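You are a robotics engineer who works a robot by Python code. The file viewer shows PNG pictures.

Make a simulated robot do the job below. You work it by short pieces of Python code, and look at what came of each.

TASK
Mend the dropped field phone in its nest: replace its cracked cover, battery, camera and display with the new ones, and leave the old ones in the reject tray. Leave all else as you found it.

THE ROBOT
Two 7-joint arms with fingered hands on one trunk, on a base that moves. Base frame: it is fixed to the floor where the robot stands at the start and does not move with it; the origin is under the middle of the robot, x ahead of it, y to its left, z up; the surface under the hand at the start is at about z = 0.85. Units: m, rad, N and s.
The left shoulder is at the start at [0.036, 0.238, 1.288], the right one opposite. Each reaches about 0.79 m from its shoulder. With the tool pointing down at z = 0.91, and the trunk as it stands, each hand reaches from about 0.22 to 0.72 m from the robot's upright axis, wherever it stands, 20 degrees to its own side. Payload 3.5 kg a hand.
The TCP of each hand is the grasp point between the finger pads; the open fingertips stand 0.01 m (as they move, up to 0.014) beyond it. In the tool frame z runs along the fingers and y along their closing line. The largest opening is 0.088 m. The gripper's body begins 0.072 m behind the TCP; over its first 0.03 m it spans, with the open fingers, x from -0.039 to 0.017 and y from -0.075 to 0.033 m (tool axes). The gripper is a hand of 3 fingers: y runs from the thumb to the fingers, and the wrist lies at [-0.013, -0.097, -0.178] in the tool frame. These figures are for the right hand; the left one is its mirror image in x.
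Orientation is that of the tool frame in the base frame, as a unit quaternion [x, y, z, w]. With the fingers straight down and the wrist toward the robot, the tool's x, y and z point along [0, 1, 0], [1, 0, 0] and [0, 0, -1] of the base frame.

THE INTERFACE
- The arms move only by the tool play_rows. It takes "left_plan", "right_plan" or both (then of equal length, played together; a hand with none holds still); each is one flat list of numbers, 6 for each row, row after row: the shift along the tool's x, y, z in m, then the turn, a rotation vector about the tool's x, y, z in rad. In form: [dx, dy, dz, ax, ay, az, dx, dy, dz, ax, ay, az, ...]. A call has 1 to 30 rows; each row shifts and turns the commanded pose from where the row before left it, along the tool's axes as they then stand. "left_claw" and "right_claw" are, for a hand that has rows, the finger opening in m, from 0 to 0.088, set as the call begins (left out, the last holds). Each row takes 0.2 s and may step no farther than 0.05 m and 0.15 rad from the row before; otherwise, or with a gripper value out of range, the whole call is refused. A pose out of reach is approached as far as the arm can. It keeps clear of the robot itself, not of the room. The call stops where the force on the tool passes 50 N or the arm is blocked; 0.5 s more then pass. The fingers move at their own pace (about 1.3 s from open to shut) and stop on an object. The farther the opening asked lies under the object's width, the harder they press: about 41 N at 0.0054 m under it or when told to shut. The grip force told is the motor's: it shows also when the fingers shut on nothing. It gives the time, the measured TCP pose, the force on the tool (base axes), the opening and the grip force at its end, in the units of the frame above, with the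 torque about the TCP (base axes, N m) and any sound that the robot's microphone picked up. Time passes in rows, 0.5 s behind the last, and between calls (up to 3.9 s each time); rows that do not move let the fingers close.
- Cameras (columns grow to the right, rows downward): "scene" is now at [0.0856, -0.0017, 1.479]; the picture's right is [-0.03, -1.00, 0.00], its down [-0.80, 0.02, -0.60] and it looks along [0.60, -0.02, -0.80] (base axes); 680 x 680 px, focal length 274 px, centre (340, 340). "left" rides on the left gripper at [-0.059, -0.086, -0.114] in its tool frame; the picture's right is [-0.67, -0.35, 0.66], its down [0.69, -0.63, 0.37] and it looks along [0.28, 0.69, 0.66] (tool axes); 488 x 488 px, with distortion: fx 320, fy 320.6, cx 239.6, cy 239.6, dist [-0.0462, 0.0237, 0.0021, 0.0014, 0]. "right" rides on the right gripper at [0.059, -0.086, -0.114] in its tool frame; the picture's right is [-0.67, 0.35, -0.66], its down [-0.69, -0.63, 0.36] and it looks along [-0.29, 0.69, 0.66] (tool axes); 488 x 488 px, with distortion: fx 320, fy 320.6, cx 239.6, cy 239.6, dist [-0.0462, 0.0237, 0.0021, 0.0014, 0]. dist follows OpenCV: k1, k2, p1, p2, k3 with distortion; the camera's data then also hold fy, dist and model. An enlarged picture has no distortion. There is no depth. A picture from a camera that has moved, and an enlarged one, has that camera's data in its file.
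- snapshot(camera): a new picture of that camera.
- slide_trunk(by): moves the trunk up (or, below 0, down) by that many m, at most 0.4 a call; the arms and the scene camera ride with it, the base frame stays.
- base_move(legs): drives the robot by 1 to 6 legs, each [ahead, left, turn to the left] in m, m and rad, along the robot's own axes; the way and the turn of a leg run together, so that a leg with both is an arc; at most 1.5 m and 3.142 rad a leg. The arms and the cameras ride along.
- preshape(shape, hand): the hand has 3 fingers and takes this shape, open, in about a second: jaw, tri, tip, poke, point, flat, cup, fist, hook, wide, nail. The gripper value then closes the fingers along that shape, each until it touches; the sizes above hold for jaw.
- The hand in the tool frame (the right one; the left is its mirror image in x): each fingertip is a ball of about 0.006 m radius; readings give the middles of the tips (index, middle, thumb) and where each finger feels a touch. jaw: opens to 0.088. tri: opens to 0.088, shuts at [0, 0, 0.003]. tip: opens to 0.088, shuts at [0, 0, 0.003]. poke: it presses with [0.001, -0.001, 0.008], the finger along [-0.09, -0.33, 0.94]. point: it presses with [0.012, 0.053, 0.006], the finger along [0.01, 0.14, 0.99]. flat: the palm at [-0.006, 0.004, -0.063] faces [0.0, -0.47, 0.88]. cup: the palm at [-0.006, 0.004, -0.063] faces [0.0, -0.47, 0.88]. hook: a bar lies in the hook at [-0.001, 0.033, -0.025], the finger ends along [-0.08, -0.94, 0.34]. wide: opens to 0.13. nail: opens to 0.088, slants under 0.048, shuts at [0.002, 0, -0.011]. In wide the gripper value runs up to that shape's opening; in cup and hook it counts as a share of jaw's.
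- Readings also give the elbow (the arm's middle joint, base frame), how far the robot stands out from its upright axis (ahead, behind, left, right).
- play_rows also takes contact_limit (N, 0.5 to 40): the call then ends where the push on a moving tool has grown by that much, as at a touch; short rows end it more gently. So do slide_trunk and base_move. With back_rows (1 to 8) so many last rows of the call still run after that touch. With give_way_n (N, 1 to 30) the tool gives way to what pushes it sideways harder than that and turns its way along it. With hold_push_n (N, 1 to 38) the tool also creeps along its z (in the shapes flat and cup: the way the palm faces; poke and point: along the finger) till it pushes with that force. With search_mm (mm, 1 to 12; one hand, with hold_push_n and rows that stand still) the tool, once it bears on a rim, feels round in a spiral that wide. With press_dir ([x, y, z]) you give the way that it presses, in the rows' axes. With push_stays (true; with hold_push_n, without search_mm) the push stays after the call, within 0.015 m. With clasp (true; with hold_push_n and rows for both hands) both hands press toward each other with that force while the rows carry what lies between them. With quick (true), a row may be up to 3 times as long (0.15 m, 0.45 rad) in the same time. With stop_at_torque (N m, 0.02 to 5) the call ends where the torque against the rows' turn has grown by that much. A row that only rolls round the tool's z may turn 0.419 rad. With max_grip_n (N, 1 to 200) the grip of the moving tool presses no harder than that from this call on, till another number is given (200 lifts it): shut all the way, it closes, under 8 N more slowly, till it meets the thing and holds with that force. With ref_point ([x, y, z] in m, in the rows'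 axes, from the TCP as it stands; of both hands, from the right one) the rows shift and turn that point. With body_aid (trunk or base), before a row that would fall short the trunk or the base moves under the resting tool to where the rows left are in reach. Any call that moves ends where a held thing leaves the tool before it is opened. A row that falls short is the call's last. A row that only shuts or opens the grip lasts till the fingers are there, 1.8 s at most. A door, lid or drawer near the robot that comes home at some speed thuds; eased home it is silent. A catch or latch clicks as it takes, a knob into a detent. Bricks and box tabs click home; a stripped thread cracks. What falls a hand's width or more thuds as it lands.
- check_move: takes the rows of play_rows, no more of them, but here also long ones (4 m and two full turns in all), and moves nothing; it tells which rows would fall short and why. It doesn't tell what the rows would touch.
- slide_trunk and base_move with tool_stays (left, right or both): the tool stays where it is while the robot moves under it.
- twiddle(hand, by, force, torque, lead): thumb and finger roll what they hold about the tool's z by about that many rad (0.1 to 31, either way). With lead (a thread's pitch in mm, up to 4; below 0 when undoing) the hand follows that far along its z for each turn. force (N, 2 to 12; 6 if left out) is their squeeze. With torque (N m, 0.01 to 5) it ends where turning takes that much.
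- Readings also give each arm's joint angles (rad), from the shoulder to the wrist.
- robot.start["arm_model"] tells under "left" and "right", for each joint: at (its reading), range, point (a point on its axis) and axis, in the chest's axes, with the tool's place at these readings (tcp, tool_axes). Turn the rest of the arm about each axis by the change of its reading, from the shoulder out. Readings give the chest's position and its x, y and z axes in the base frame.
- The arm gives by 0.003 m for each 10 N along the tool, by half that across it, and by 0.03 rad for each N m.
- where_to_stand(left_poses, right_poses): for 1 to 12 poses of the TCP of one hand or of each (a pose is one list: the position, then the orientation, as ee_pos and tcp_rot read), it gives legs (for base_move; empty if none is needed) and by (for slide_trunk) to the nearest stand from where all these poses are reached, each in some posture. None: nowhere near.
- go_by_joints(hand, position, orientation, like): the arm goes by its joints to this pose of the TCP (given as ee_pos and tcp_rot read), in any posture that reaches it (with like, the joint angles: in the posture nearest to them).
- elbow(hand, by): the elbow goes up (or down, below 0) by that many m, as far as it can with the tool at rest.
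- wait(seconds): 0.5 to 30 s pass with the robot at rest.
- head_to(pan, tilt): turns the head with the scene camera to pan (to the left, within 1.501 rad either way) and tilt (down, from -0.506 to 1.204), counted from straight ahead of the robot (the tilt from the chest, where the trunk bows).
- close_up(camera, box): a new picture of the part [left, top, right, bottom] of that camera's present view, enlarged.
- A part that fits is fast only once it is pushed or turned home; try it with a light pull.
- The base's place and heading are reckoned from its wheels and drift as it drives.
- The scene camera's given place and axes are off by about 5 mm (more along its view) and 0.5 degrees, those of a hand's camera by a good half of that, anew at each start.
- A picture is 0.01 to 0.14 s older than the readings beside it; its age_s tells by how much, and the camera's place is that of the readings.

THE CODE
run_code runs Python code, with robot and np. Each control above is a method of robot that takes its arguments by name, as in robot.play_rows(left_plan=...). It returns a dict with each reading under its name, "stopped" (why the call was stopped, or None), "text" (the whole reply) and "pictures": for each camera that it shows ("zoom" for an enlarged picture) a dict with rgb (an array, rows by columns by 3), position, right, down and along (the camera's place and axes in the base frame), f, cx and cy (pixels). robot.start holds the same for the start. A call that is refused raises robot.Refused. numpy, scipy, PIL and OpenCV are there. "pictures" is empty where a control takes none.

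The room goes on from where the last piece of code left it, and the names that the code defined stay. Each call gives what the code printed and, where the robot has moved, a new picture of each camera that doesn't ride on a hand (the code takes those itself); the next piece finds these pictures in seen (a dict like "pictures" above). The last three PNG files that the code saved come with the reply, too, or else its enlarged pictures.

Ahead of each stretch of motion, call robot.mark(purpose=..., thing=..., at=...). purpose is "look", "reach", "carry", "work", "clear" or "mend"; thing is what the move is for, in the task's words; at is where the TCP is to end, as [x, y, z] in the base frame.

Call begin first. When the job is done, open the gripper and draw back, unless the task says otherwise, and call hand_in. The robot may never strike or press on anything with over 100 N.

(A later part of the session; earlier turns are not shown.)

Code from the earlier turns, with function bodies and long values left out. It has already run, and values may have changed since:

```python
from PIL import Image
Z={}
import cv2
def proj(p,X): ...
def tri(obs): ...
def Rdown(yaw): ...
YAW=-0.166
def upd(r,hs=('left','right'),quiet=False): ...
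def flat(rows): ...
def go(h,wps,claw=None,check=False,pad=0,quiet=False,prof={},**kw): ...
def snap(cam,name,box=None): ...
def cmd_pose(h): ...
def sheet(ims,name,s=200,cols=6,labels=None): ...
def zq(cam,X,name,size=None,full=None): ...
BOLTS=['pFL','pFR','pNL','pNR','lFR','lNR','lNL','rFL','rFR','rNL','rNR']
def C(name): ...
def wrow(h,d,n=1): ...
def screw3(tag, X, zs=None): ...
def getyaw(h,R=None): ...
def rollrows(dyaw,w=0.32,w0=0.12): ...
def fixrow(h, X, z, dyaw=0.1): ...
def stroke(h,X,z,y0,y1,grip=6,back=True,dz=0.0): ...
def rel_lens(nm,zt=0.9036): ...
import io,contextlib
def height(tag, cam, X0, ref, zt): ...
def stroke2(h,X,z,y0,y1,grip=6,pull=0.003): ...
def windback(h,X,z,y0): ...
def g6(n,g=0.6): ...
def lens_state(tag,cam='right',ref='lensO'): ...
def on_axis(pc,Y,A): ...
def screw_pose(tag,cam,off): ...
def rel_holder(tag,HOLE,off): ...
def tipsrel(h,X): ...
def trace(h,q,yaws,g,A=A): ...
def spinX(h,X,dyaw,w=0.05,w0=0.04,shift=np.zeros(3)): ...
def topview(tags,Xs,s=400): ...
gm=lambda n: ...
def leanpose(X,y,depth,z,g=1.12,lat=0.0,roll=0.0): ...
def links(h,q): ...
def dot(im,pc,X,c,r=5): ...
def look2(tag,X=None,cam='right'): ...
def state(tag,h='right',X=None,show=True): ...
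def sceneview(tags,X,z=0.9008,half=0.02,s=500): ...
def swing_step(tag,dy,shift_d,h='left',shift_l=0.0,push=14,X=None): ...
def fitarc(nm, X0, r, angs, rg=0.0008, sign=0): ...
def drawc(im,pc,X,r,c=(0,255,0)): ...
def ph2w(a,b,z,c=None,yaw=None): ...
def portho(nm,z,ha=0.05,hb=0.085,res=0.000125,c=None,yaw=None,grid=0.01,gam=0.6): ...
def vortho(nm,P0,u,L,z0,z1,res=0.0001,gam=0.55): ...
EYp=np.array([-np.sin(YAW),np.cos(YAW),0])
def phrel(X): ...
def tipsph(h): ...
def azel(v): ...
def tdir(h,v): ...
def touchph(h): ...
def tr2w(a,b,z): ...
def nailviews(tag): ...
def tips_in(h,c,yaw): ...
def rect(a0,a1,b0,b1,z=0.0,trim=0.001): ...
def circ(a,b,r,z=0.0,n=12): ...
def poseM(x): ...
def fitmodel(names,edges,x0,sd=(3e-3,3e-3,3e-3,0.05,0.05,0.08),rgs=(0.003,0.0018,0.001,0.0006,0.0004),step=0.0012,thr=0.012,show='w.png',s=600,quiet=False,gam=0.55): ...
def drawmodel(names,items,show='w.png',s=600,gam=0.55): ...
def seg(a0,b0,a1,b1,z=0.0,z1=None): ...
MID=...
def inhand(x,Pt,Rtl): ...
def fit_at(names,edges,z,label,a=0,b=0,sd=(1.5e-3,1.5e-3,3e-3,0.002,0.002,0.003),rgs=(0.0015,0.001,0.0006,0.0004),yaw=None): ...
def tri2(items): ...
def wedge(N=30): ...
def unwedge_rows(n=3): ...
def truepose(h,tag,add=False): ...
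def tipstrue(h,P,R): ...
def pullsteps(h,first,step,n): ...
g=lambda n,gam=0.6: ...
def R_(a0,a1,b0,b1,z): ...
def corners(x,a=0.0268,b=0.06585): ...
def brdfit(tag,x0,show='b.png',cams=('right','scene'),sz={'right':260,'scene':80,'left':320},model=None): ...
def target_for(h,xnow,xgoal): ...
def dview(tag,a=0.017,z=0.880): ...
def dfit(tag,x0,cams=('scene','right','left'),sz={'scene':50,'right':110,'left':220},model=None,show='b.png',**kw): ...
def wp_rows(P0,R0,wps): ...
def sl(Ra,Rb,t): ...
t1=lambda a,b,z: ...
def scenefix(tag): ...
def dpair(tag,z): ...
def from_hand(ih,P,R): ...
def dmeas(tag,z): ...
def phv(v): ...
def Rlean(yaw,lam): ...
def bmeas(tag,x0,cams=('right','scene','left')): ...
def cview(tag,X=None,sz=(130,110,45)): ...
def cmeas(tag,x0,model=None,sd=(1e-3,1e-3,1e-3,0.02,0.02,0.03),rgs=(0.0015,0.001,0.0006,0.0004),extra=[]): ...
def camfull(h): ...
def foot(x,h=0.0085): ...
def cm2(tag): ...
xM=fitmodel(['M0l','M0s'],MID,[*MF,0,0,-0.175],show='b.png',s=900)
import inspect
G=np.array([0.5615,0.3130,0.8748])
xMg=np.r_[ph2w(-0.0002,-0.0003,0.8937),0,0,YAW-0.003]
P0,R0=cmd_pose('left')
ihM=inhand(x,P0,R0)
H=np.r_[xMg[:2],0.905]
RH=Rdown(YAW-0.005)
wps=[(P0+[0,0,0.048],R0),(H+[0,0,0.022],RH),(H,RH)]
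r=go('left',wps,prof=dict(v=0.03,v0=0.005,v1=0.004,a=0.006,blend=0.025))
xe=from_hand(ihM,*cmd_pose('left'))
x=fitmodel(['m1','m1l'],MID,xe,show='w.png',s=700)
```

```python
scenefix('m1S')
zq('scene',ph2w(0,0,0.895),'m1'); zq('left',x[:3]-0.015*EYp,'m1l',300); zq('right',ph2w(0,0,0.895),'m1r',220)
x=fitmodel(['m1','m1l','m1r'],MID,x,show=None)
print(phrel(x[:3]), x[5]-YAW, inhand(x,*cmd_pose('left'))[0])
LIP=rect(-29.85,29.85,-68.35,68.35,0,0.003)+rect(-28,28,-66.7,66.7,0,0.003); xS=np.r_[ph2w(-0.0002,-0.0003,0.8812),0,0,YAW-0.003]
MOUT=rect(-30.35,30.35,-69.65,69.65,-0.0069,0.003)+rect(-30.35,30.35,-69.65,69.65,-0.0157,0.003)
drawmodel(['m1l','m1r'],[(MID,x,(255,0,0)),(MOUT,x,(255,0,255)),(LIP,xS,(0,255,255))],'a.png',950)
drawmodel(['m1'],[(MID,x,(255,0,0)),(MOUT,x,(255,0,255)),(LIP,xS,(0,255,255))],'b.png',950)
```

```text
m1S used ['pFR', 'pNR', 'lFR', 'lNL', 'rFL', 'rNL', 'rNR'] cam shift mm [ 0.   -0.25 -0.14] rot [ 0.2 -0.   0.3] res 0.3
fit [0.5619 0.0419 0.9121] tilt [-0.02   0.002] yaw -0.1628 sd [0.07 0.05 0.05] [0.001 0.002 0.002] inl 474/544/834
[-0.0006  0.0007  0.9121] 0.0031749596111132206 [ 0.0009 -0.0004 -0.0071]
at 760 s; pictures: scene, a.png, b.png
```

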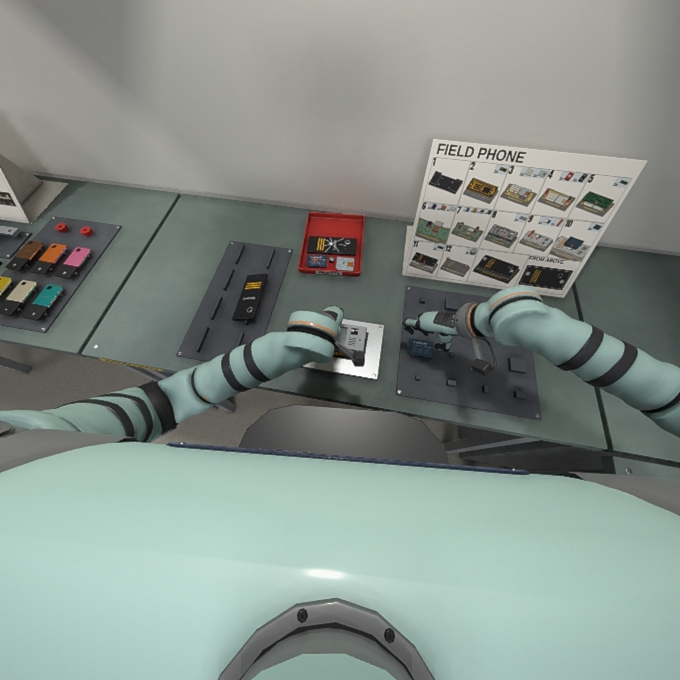

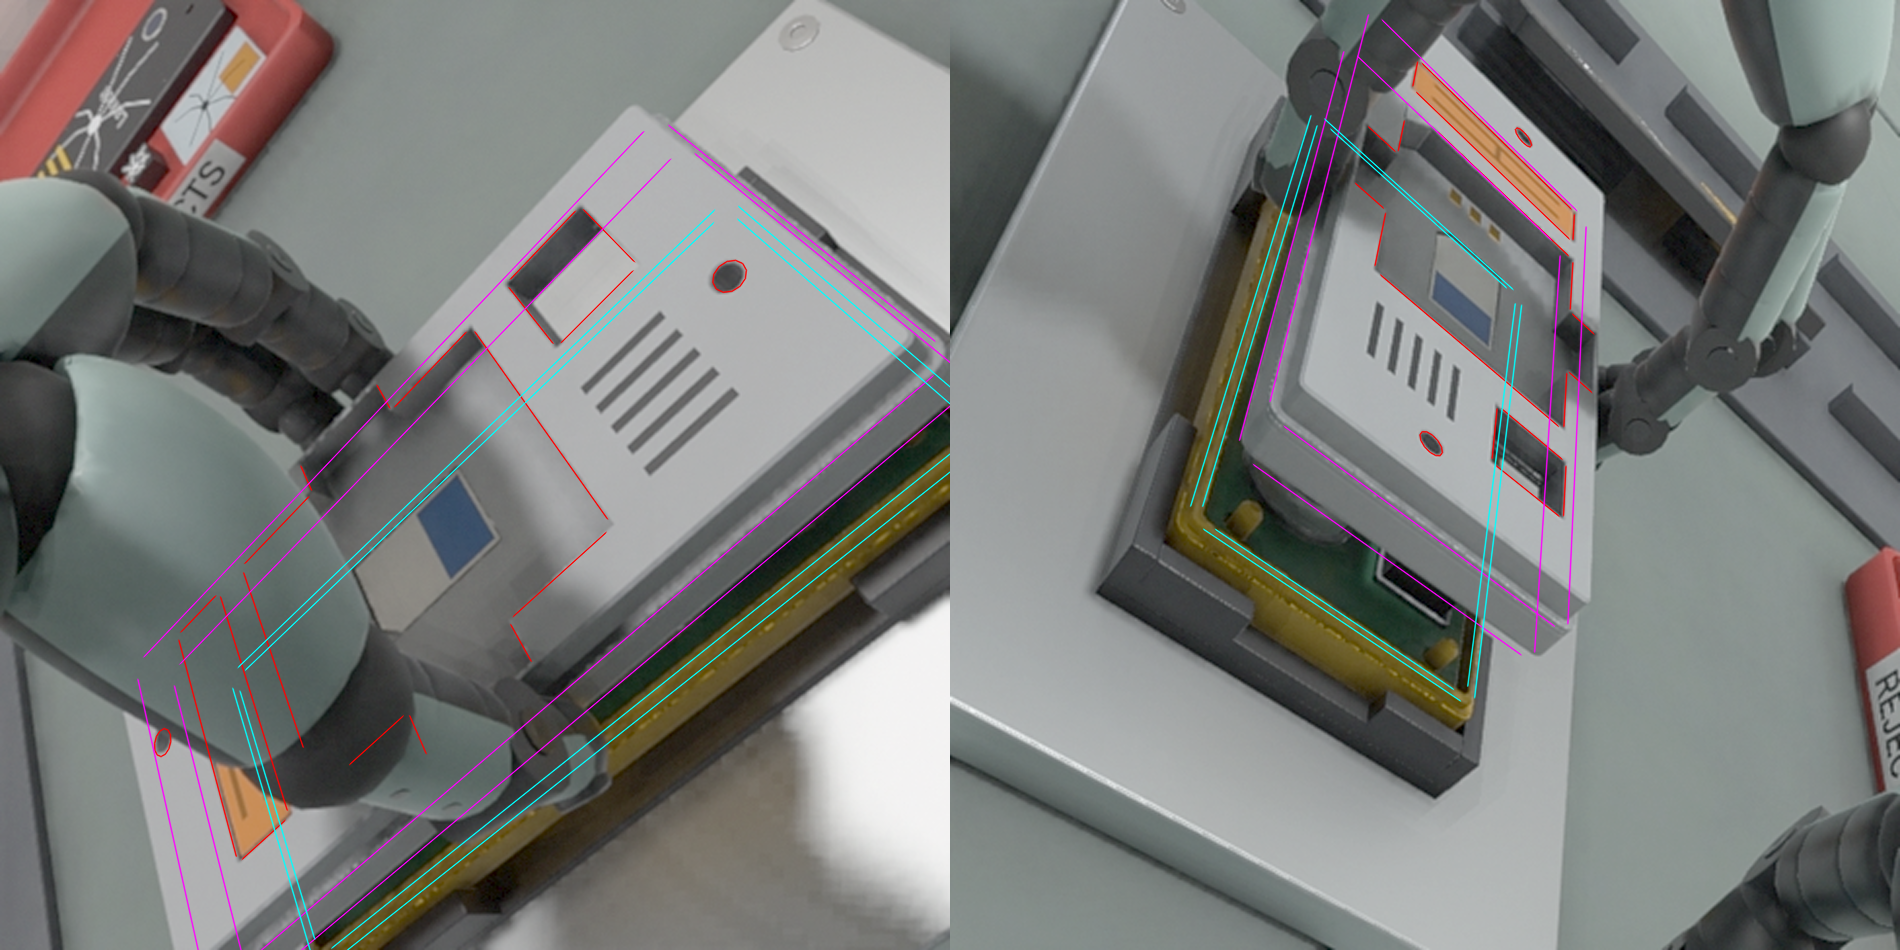

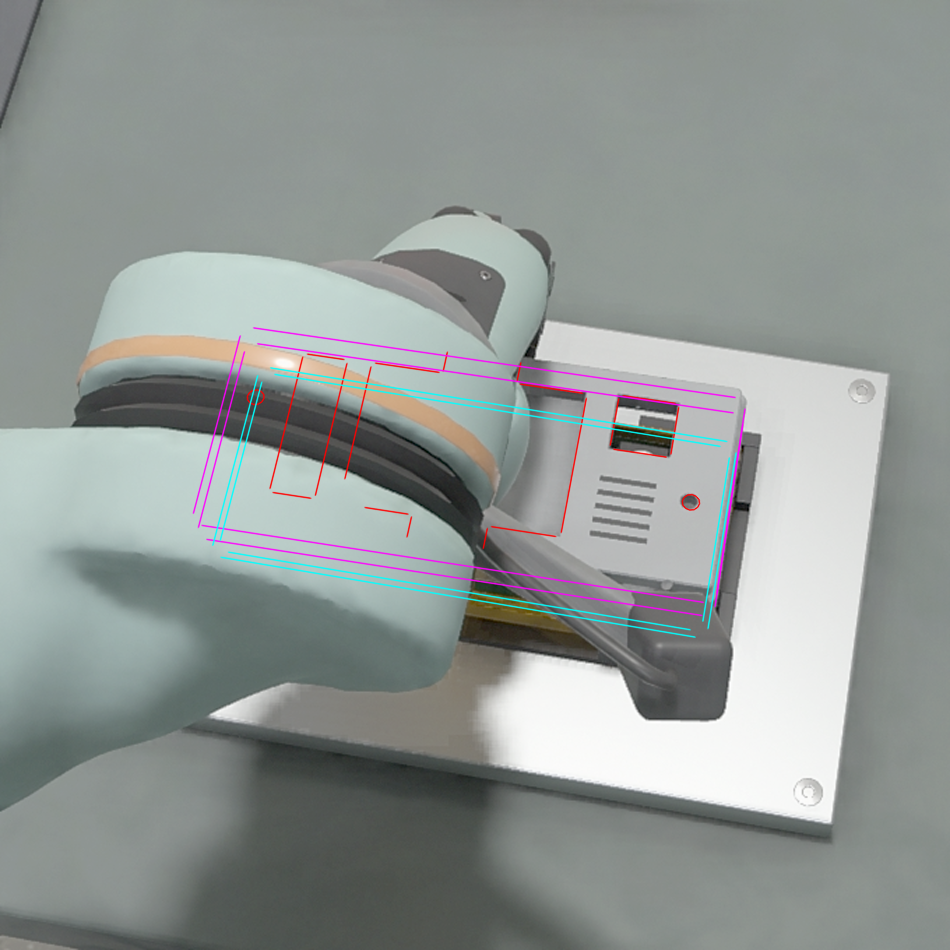

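```python
def mfit(tag,xe,model=MID,show=True,hs=('left','right'),aim=None):
    for h in hs:
        with contextlib.redirect_stdout(io.StringIO()): truepose(h,tag+h[0].upper())
    zq('scene',ph2w(0,0,0.895),tag); zq('left',xe[:3]-0.015*EYp,tag+'l',300); zq('right',ph2w(0,0,0.895),tag+'r',220)
    x=fitmodel([tag,tag+'l',tag+'r'],model,xe,show=None)
    print('rel',phrel(x[:3]), 'dyaw %.4f'%(x[5]-YAW),'inhand', inhand(x,*cmd_pose('left'))[0])
    if show: drawmodel([tag+'l',tag+'r'],[(model,x,(255,0,0)),(LIP,xS,(0,255,255))],'a.png',900)
    return x
xg=xMg.copy(); xg[2]=0.8985
Pt,Rtg=target_for('left',x,xg)
P0,R0=cmd_pose('left')
r=go('left',[(np.r_[Pt[:2],P0[2]-0.005],Rtg),(Pt,Rtg)],prof=dict(v=0.004,v0=0.003,v1=0.002,a=0.002,blend=0.003),contact_limit=4)
x=mfit('m2',xg)
```

```text
t 760.9 stopped: None
left [0.5622 0.0397 0.8925] yaw -0.177 zax [ 0.005  0.019 -1.   ] F [0.1, -1.0, -0.5] T [0.0, 0.04, -0.01] w 0.0565 gf 15.0 q [ 0.35  0.34 -0.98  2.05  0.52 -1.92  1.62] tips [[-0.0042, 0.034, 0.0029], [0.01, 0.0341, 0.0027], [-0.0001, -0.0347, 0.0027]]
  | left_touch: [[-0.0032, 0.0307, 0.0028], [0.0102, 0.0313, 0.0026], [0.0004, -0.0311, 0.0032]]
  | left joints allow a turn about the tool's z of: [5.585, -0.698]
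fit [0.5619 0.0406 0.8982] tilt [ 0.002 -0.002] yaw -0.1633 sd [0.07 0.05 0.05] [0.001 0.002 0.001] inl 470/540/834
rel [-0.0004 -0.0006  0.8982] dyaw 0.0027 inhand [ 0.0006 -0.0007 -0.0072]
at 761 s; pictures: scene, a.png
```

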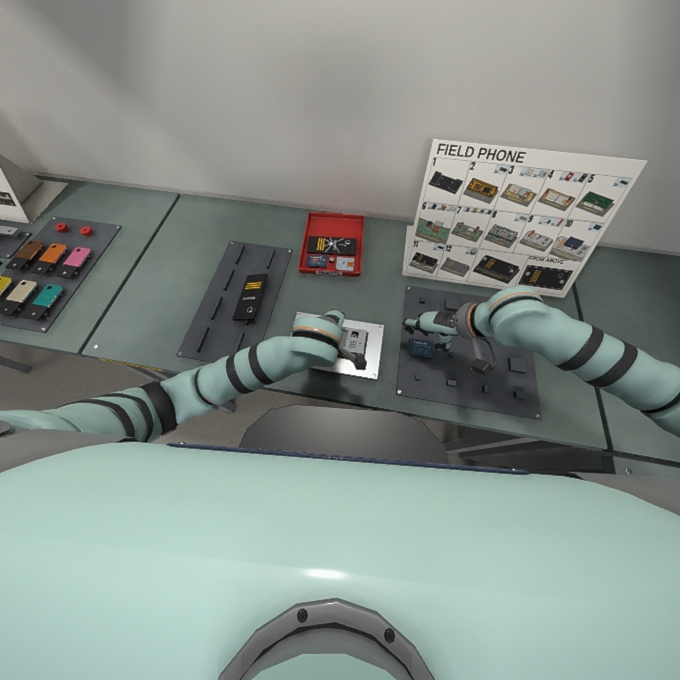

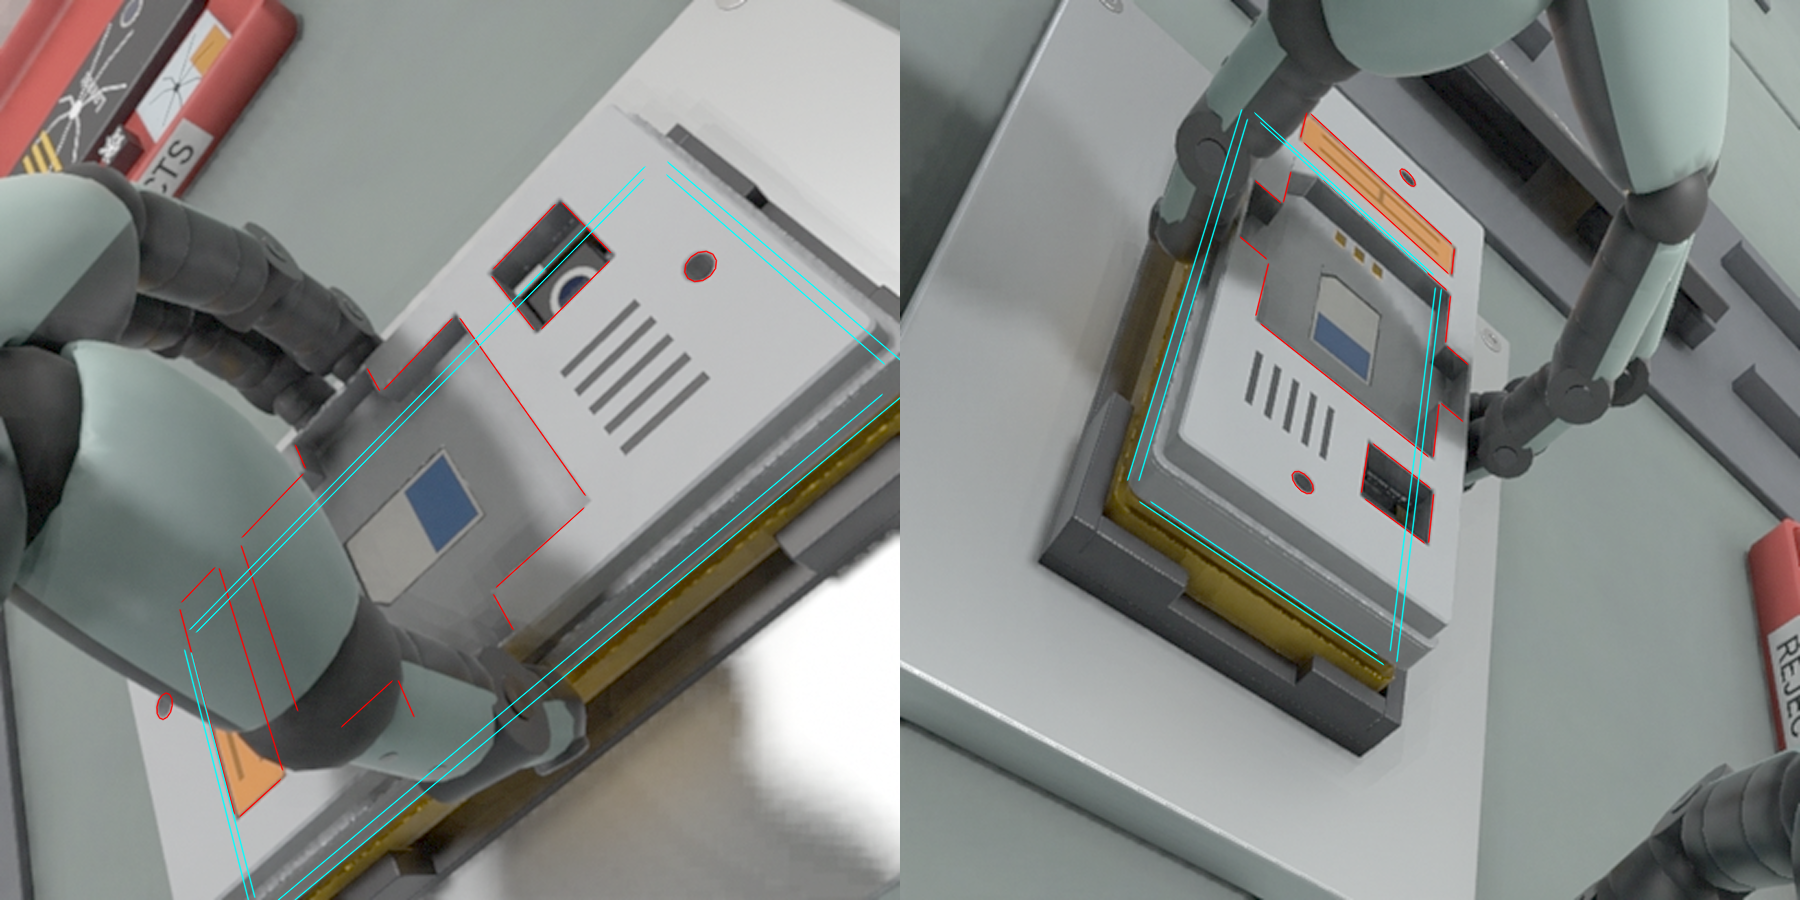

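```python
xg=xMg.copy(); xg[2]=0.8975; xg[5]=YAW-0.002
Pt,Rtg=target_for('left',x,xg); P0,R0=cmd_pose('left')
rows=wp_rows(P0,R0,[(Pt,Rtg)]+[(Pt-[0,0,0.0012*k],Rtg) for k in range(1,7)])
r=upd(robot.play_rows(left_plan=flat(rows),contact_limit=6),('left',))
print([l for l in r['text'].split('\n') if 'heard' in l])
xe=xMg.copy(); xe[2]=0.895
x=mfit('m3',xe)
```

```text
t 763.0 stopped: stopped in row 7 (left hand): the force on the tool changed by as much as was asked; the commanded pose now lies on the row's line, as far along as the tool got
left [0.5617 0.0403 0.8853] yaw -0.181 zax [ 0.006  0.021 -1.   ] F [1.1, 0.1, -0.2] T [-0.01, -0.03, 0.01] w 0.0574 gf 14.2 q [ 0.35  0.35 -0.99  2.04  0.51 -1.89  1.61] tips [[-0.0061, 0.0339, 0.0035], [0.01, 0.0341, 0.0027], [-0.0001, -0.0347, 0.0027]]
  | left_touch: [[-0.0052, 0.0312, 0.003], [0.0096, 0.0309, 0.0029], [0.0001, -0.0307, 0.0019]]
  | left joints allow a turn about the tool's z of: [5.585, -0.698]
  | heard: snap
  | stopped in row 7 (left hand): the force on the tool changed by as much as was asked; the commanded pose now lies on the row's line, as far along as the tool got
['heard: snap']
fit [0.5625 0.0409 0.8934] tilt [0.    0.005] yaw -0.1797 sd [0.08 0.08 0.07] [0.001 0.003 0.002] inl 384/543/834
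rel [ 0.0001 -0.0002  0.8934] dyaw -0.0137 inhand [ 0.001  -0.0002 -0.0074]
at 763 s; pictures: scene, a.png
```

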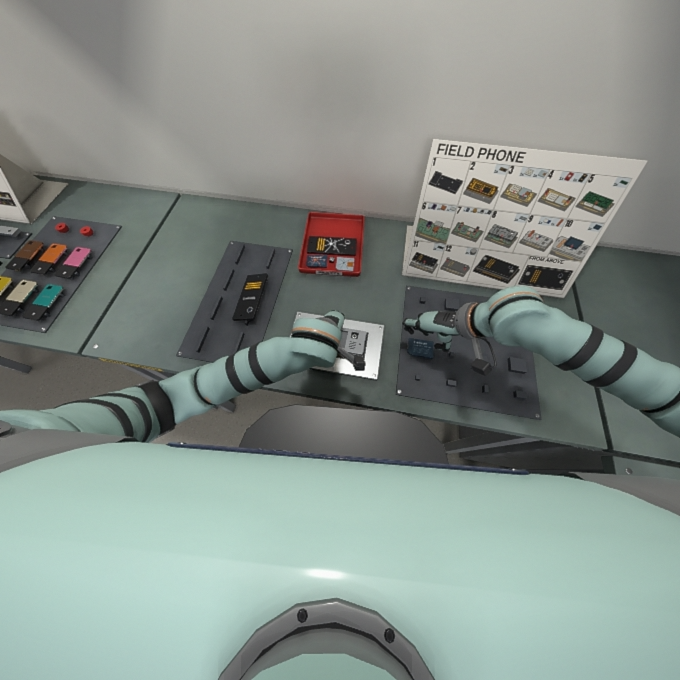

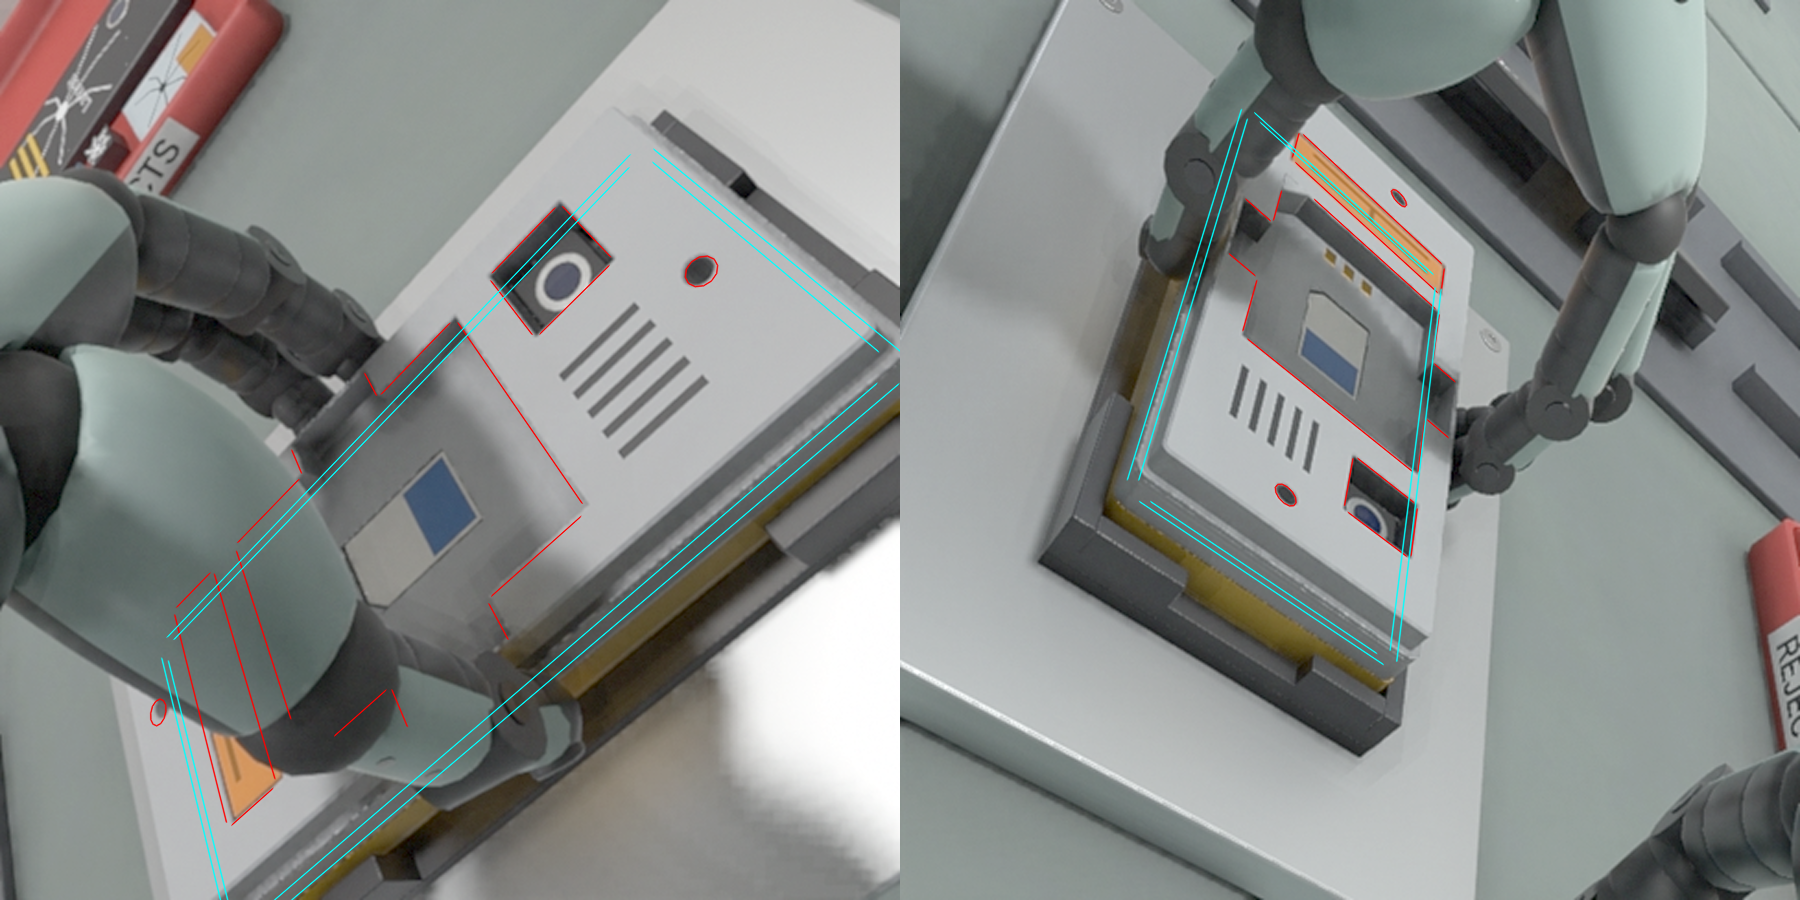

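```python
robot.mark(purpose='work',thing='midframe of the phone, press home and try with a light pull',at=[float(v) for v in cmd_pose('left')[0]])
z0=cmd_pose('left')[0][2]
r=upd(robot.play_rows(left_plan=[0.]*18,hold_push_n=10),('left',))
z1=cmd_pose('left')[0][2]; print(z0,z1)
r=upd(robot.play_rows(left_plan=wrow('left',[0,0,z0+0.0022-z1],2)+[0.]*12),('left',))
xe=xMg.copy()
x=mfit('m4',xe)
```

```text
t 763.8 stopped: None
left [0.5618 0.0403 0.8851] yaw -0.187 zax [ 0.006  0.015 -1.   ] F [-0.2, 0.8, 9.2] T [0.01, -0.01, -0.01] w 0.0557 gf 15.0 q [ 0.35  0.36 -0.99  2.03  0.5  -1.87  1.61] tips [[-0.0048, 0.034, 0.0028], [0.01, 0.0341, 0.0027], [-0.0001, -0.0347, 0.0027]]
  | left_mean force: [0.36, 0.0, 5.87]
  | left_touch: [[-0.0051, 0.0319, 0.0024], [0.0099, 0.0307, 0.0026], [0.0005, -0.0307, 0.002]]
  | right_mean force: [0.1, 0.12, -0.1]
  | left joints allow a turn about the tool's z of: [5.585, -0.698]
0.8860000000000001 0.881
t 764.7 stopped: None
left [0.5633 0.0406 0.8874] yaw -0.187 zax [ 0.003  0.018 -1.   ] F [0.6, -0.2, -2.1] T [0.01, 0.03, 0.0] w 0.0558 gf 15.0 q [ 0.35  0.35 -0.98  2.04  0.51 -1.9   1.61] tips [[-0.0048, 0.034, 0.0028], [0.01, 0.0341, 0.0027], [-0.0012, -0.0348, 0.0031]]
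  | left_mean force: [-0.16, -0.19, -1.63]
  | left_touch: [[-0.0051, 0.0303, 0.0029], [0.0093, 0.0298, 0.0033], [-0.0011, -0.0306, 0.0016]]
  | right_mean force: [-0.4, -0.07, -0.11]
  | left joints allow a turn about the tool's z of: [5.585, -0.698]
fit [0.5626 0.0404 0.895 ] tilt [0.02  0.004] yaw -0.1687 sd [0.07 0.05 0.05] [0.001 0.003 0.002] inl 467/550/834
rel [ 0.0004 -0.0006  0.895 ] dyaw -0.0027 inhand [ 0.0001 -0.0003 -0.0067]
at 765 s; pictures: scene, a.png
```

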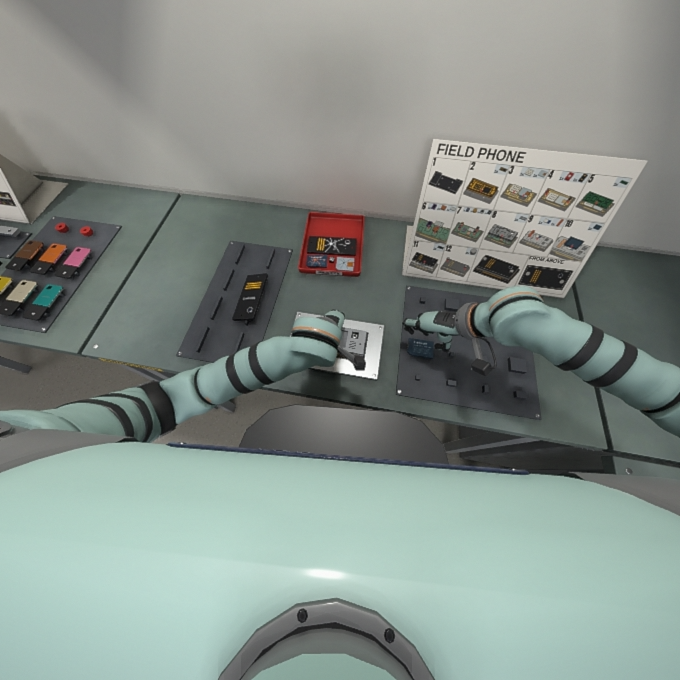

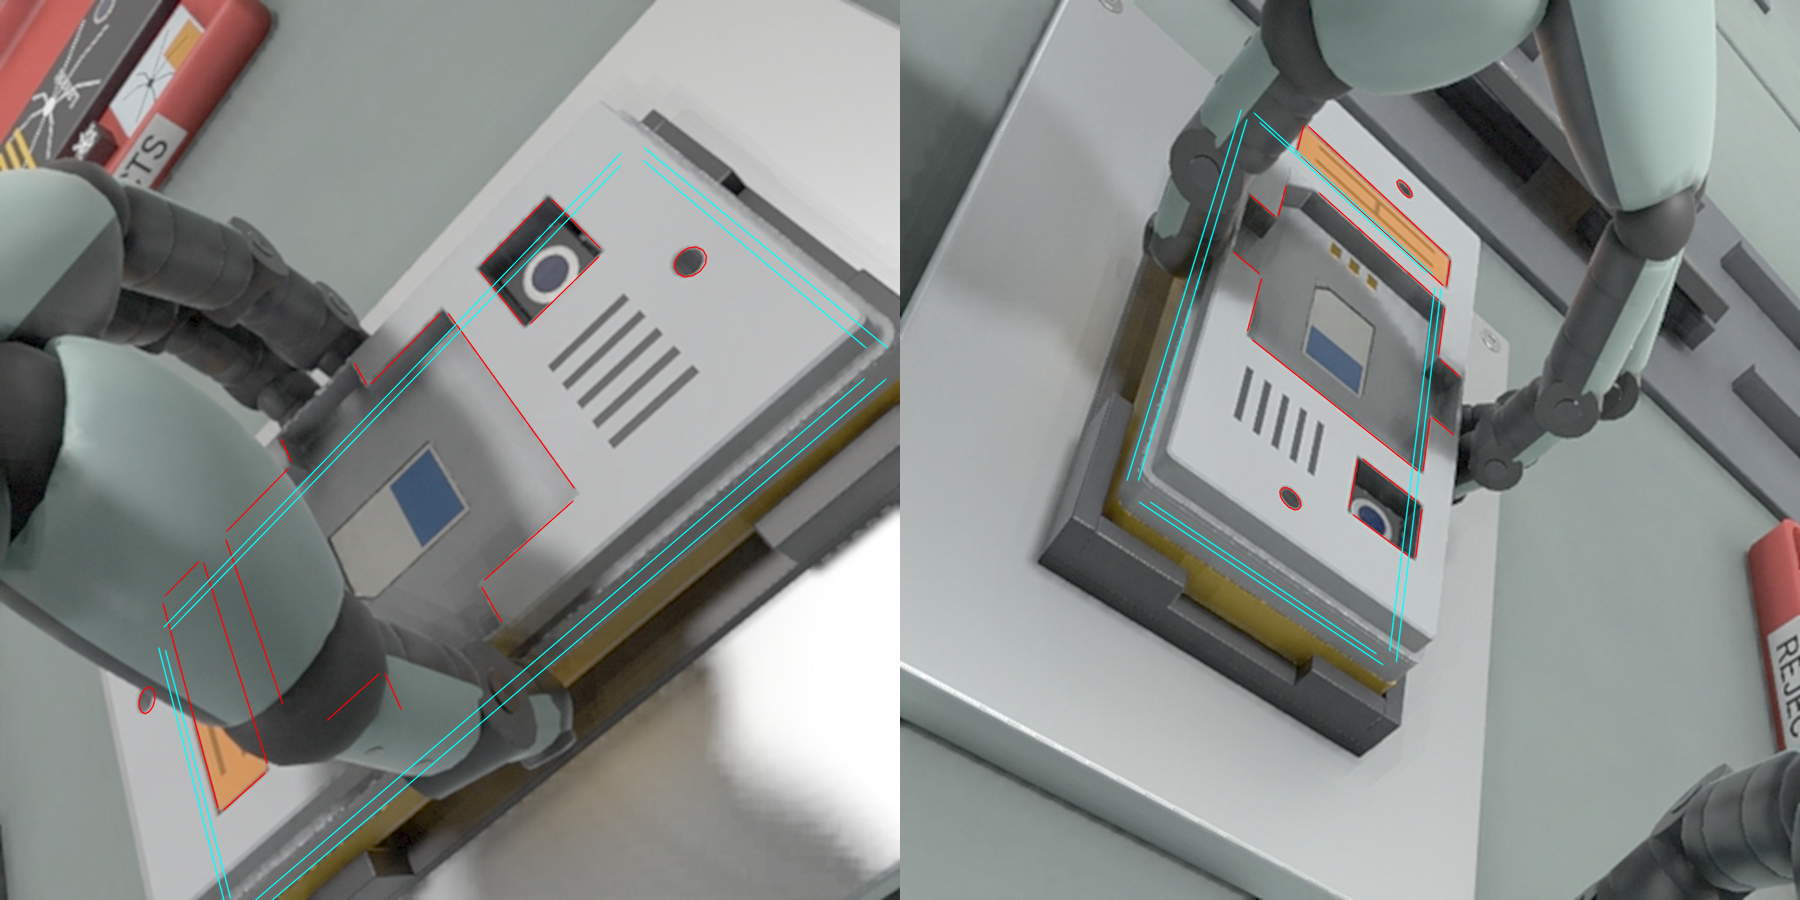

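```python
zq('scene',np.array([0.69,0.26,0.872]),'c0')
zq('scene',np.array([0.553,-0.16,0.874]),'b0'); zq('right',np.array([0.553,-0.16,0.874]),'b0r',200)
Image.fromarray(g('c0')).resize((1020,1020),Image.BICUBIC).save('a.png')
sheet([g('b0'),g('b0r')],'b.png',900,2)
print([k for k in Z if k.startswith('c') or 'cov' in k][:80])
```

```text
['l_cover', 's_cover', 'c0']
at 765 s; pictures: a.png, b.png
```

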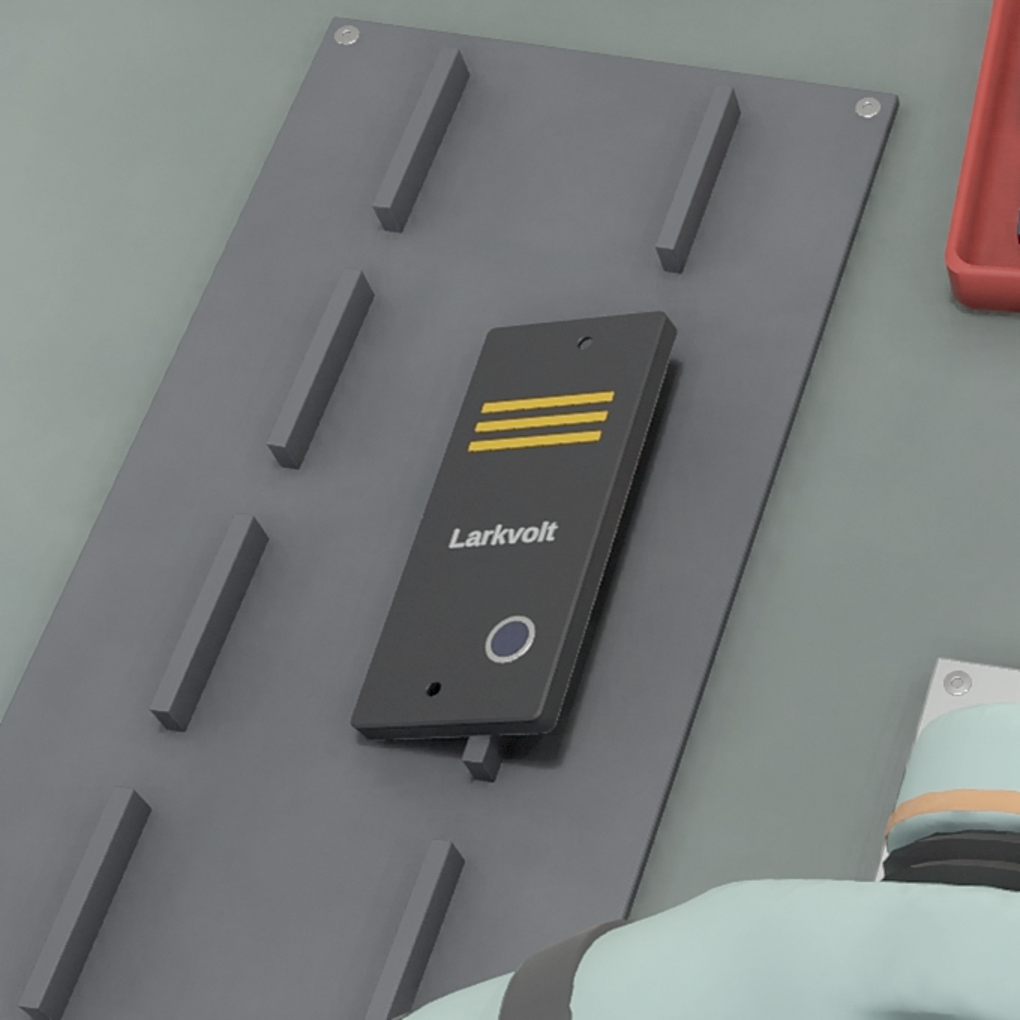

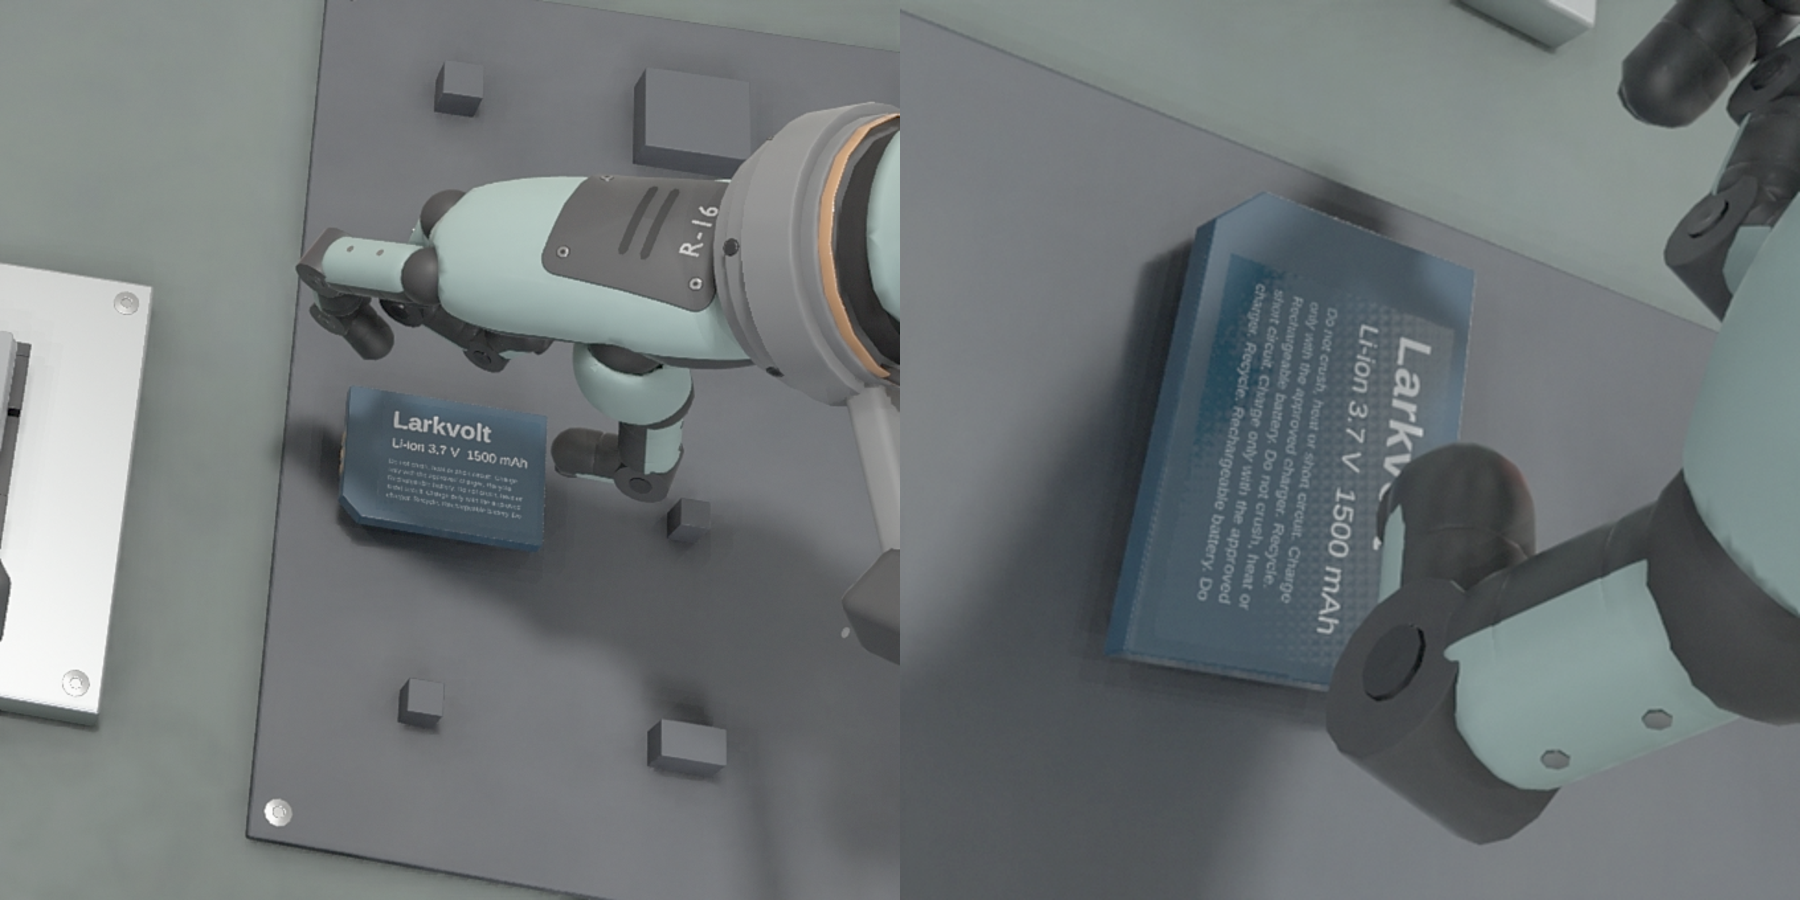

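```python
for s_,r_ in (((349,386),(575,270)),((543,545),(224,653)),((357,517),(313,220)),((342,497),(367,190))):
    print(tri2([('b0',s_,900),('b0r',r_,900)]))
ha,hb,ch=20.75,28.85,6.0
BAT=seg(ha,hb-1,ha,-hb+1)+seg(ha-1,-hb,-ha+1,-hb)+seg(-ha,-hb+1,-ha,hb-ch-0.5)+seg(-ha+0.5,hb-ch+0.5,-ha+ch-0.5,hb-0.5)+seg(-ha+ch+0.5,hb,ha-1,hb)
```

```text
(array([ 0.5747, -0.1332,  0.8719]), [0.2, 0.2])
(array([ 0.5242, -0.1838,  0.8723]), [0.0, 0.0])
(array([ 0.5334, -0.132 ,  0.87  ]), [0.1, 0.1])
(array([ 0.5389, -0.1276,  0.8729]), [0.6, 0.6])
at 765 s; pictures: none, as the robot has not moved
```

```python
xB=fitmodel(['b0','b0r'],BAT,[0.5495,-0.1585,0.872,0,0,-0.11],show='a.png',s=850,rgs=(0.002,0.0012,0.0008,0.0005))
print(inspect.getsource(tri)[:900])
print([k for k in Z][:140])
```

```text
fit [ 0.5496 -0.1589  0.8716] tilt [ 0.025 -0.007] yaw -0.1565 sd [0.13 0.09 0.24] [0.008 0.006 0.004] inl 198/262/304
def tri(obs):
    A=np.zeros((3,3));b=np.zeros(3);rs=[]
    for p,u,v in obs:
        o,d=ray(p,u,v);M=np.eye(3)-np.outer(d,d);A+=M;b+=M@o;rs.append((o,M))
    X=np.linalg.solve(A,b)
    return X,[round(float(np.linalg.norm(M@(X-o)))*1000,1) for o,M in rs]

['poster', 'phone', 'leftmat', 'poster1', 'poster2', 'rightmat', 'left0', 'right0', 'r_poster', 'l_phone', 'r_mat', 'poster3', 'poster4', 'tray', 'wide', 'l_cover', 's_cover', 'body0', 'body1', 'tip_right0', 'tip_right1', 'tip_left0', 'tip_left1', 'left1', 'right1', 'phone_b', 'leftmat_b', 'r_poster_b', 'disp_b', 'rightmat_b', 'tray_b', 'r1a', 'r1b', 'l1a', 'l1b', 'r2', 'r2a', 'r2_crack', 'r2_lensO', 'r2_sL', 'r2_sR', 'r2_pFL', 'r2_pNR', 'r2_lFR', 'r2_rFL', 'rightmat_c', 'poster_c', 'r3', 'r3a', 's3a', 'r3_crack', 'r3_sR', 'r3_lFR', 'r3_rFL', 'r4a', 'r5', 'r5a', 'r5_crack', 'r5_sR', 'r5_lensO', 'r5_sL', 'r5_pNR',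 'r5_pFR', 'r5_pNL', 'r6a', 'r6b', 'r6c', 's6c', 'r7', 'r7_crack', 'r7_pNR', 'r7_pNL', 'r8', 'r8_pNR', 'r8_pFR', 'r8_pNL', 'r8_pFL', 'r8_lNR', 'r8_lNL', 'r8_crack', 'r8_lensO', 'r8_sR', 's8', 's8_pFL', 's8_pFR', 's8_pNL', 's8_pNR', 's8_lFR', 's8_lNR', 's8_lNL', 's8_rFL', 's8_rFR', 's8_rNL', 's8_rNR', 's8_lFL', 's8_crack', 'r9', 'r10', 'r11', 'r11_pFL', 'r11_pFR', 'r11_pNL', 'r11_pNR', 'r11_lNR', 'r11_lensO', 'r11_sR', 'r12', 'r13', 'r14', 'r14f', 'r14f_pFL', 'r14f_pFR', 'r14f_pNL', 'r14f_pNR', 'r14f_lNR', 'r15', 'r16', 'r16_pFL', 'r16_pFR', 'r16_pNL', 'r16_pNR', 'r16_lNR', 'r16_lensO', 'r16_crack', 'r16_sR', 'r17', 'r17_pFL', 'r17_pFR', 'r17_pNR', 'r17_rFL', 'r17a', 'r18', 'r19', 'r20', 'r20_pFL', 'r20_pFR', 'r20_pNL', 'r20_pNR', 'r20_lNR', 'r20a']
at 765 s; pictures: a.png
```

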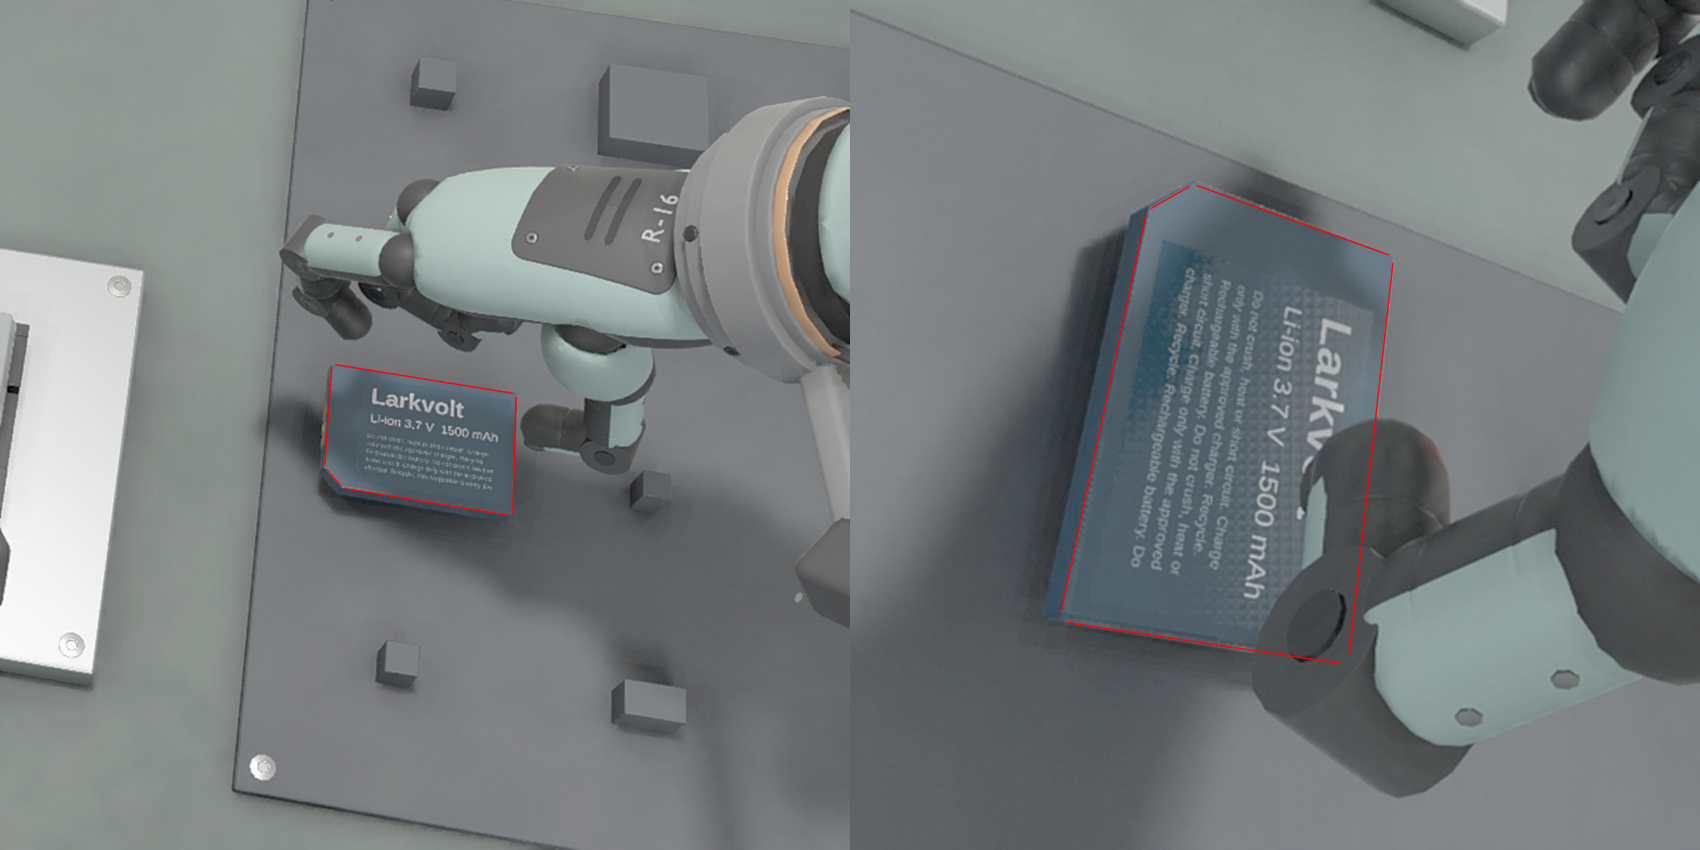

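```python
COV0=rect(-30.35,30.35,-69.65,69.65,0,0.004)+circ(5.9,59.5,2.3)+circ(-5.9,-59.5,2.3)
xC=fitmodel(['c0','m0l'],COV0,[0.693,0.261,0.8695,0,-0.35,-1.71],show='a.png',s=900,sd=(4e-3,4e-3,4e-3,0.03,0.08,0.08),rgs=(0.004,0.003,0.002,0.001,0.0006))
def mortho(nm,x,ha=0.04,hb=0.08,res=0.000125,dz=0,gam=0.55):
    a=np.arange(ha,-ha-res/2,-res); b=np.arange(hb,-hb-res/2,-res); A,B=np.meshgrid(a,b,indexing='ij')
    Pw=np.stack([A,B,np.full_like(A,dz)],-1)@poseM(x).T+x[:3]
    uv=proj(C(nm),Pw.reshape(-1,3)).reshape(*A.shape,2).astype(np.float32)
    im=cv2.remap(np.asarray(Z[nm]['rgb']).astype(np.uint8),uv[...,0],uv[...,1],cv2.INTER_CUBIC); im=(255*(im/255.)**gam).astype(np.uint8); ov=im.copy()
    for gg in np.arange(-int(ha/0.01+1e-6),int(ha/0.01+1e-6)+1)*0.01:
        i=int(round((ha-gg)/res)); cv2.line(ov,(0,i),(im.shape[1],i),(0,255,255),1); cv2.putText(im,'%d'%round(gg*1000),(2,i-2),0,0.4,(255,0,0),1)
    for gg in np.arange(-int(hb/0.01+1e-6),int(hb/0.01+1e-6)+1)*0.01:
        j=int(round((hb-gg)/res)); cv2.line(ov,(j,0),(j,im.shape[0]),(0,255,255),1); cv2.putText(im,'%d'%round(gg*1000),(j+2,12),0,0.4,(255,0,0),1)
    return (0.78*im+0.22*ov).astype(np.uint8)
Image.fromarray(np.vstack([mortho('c0',xC),mortho('m0l',xC)])).save('b.png')
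```

```text
fit [0.6897 0.2596 0.8717] tilt [-0.013 -0.265] yaw -1.6858 sd [0.12 0.05 0.13] [0.001 0.001 0.001] inl 409/635/656
at 765 s; pictures: a.png, b.png
```

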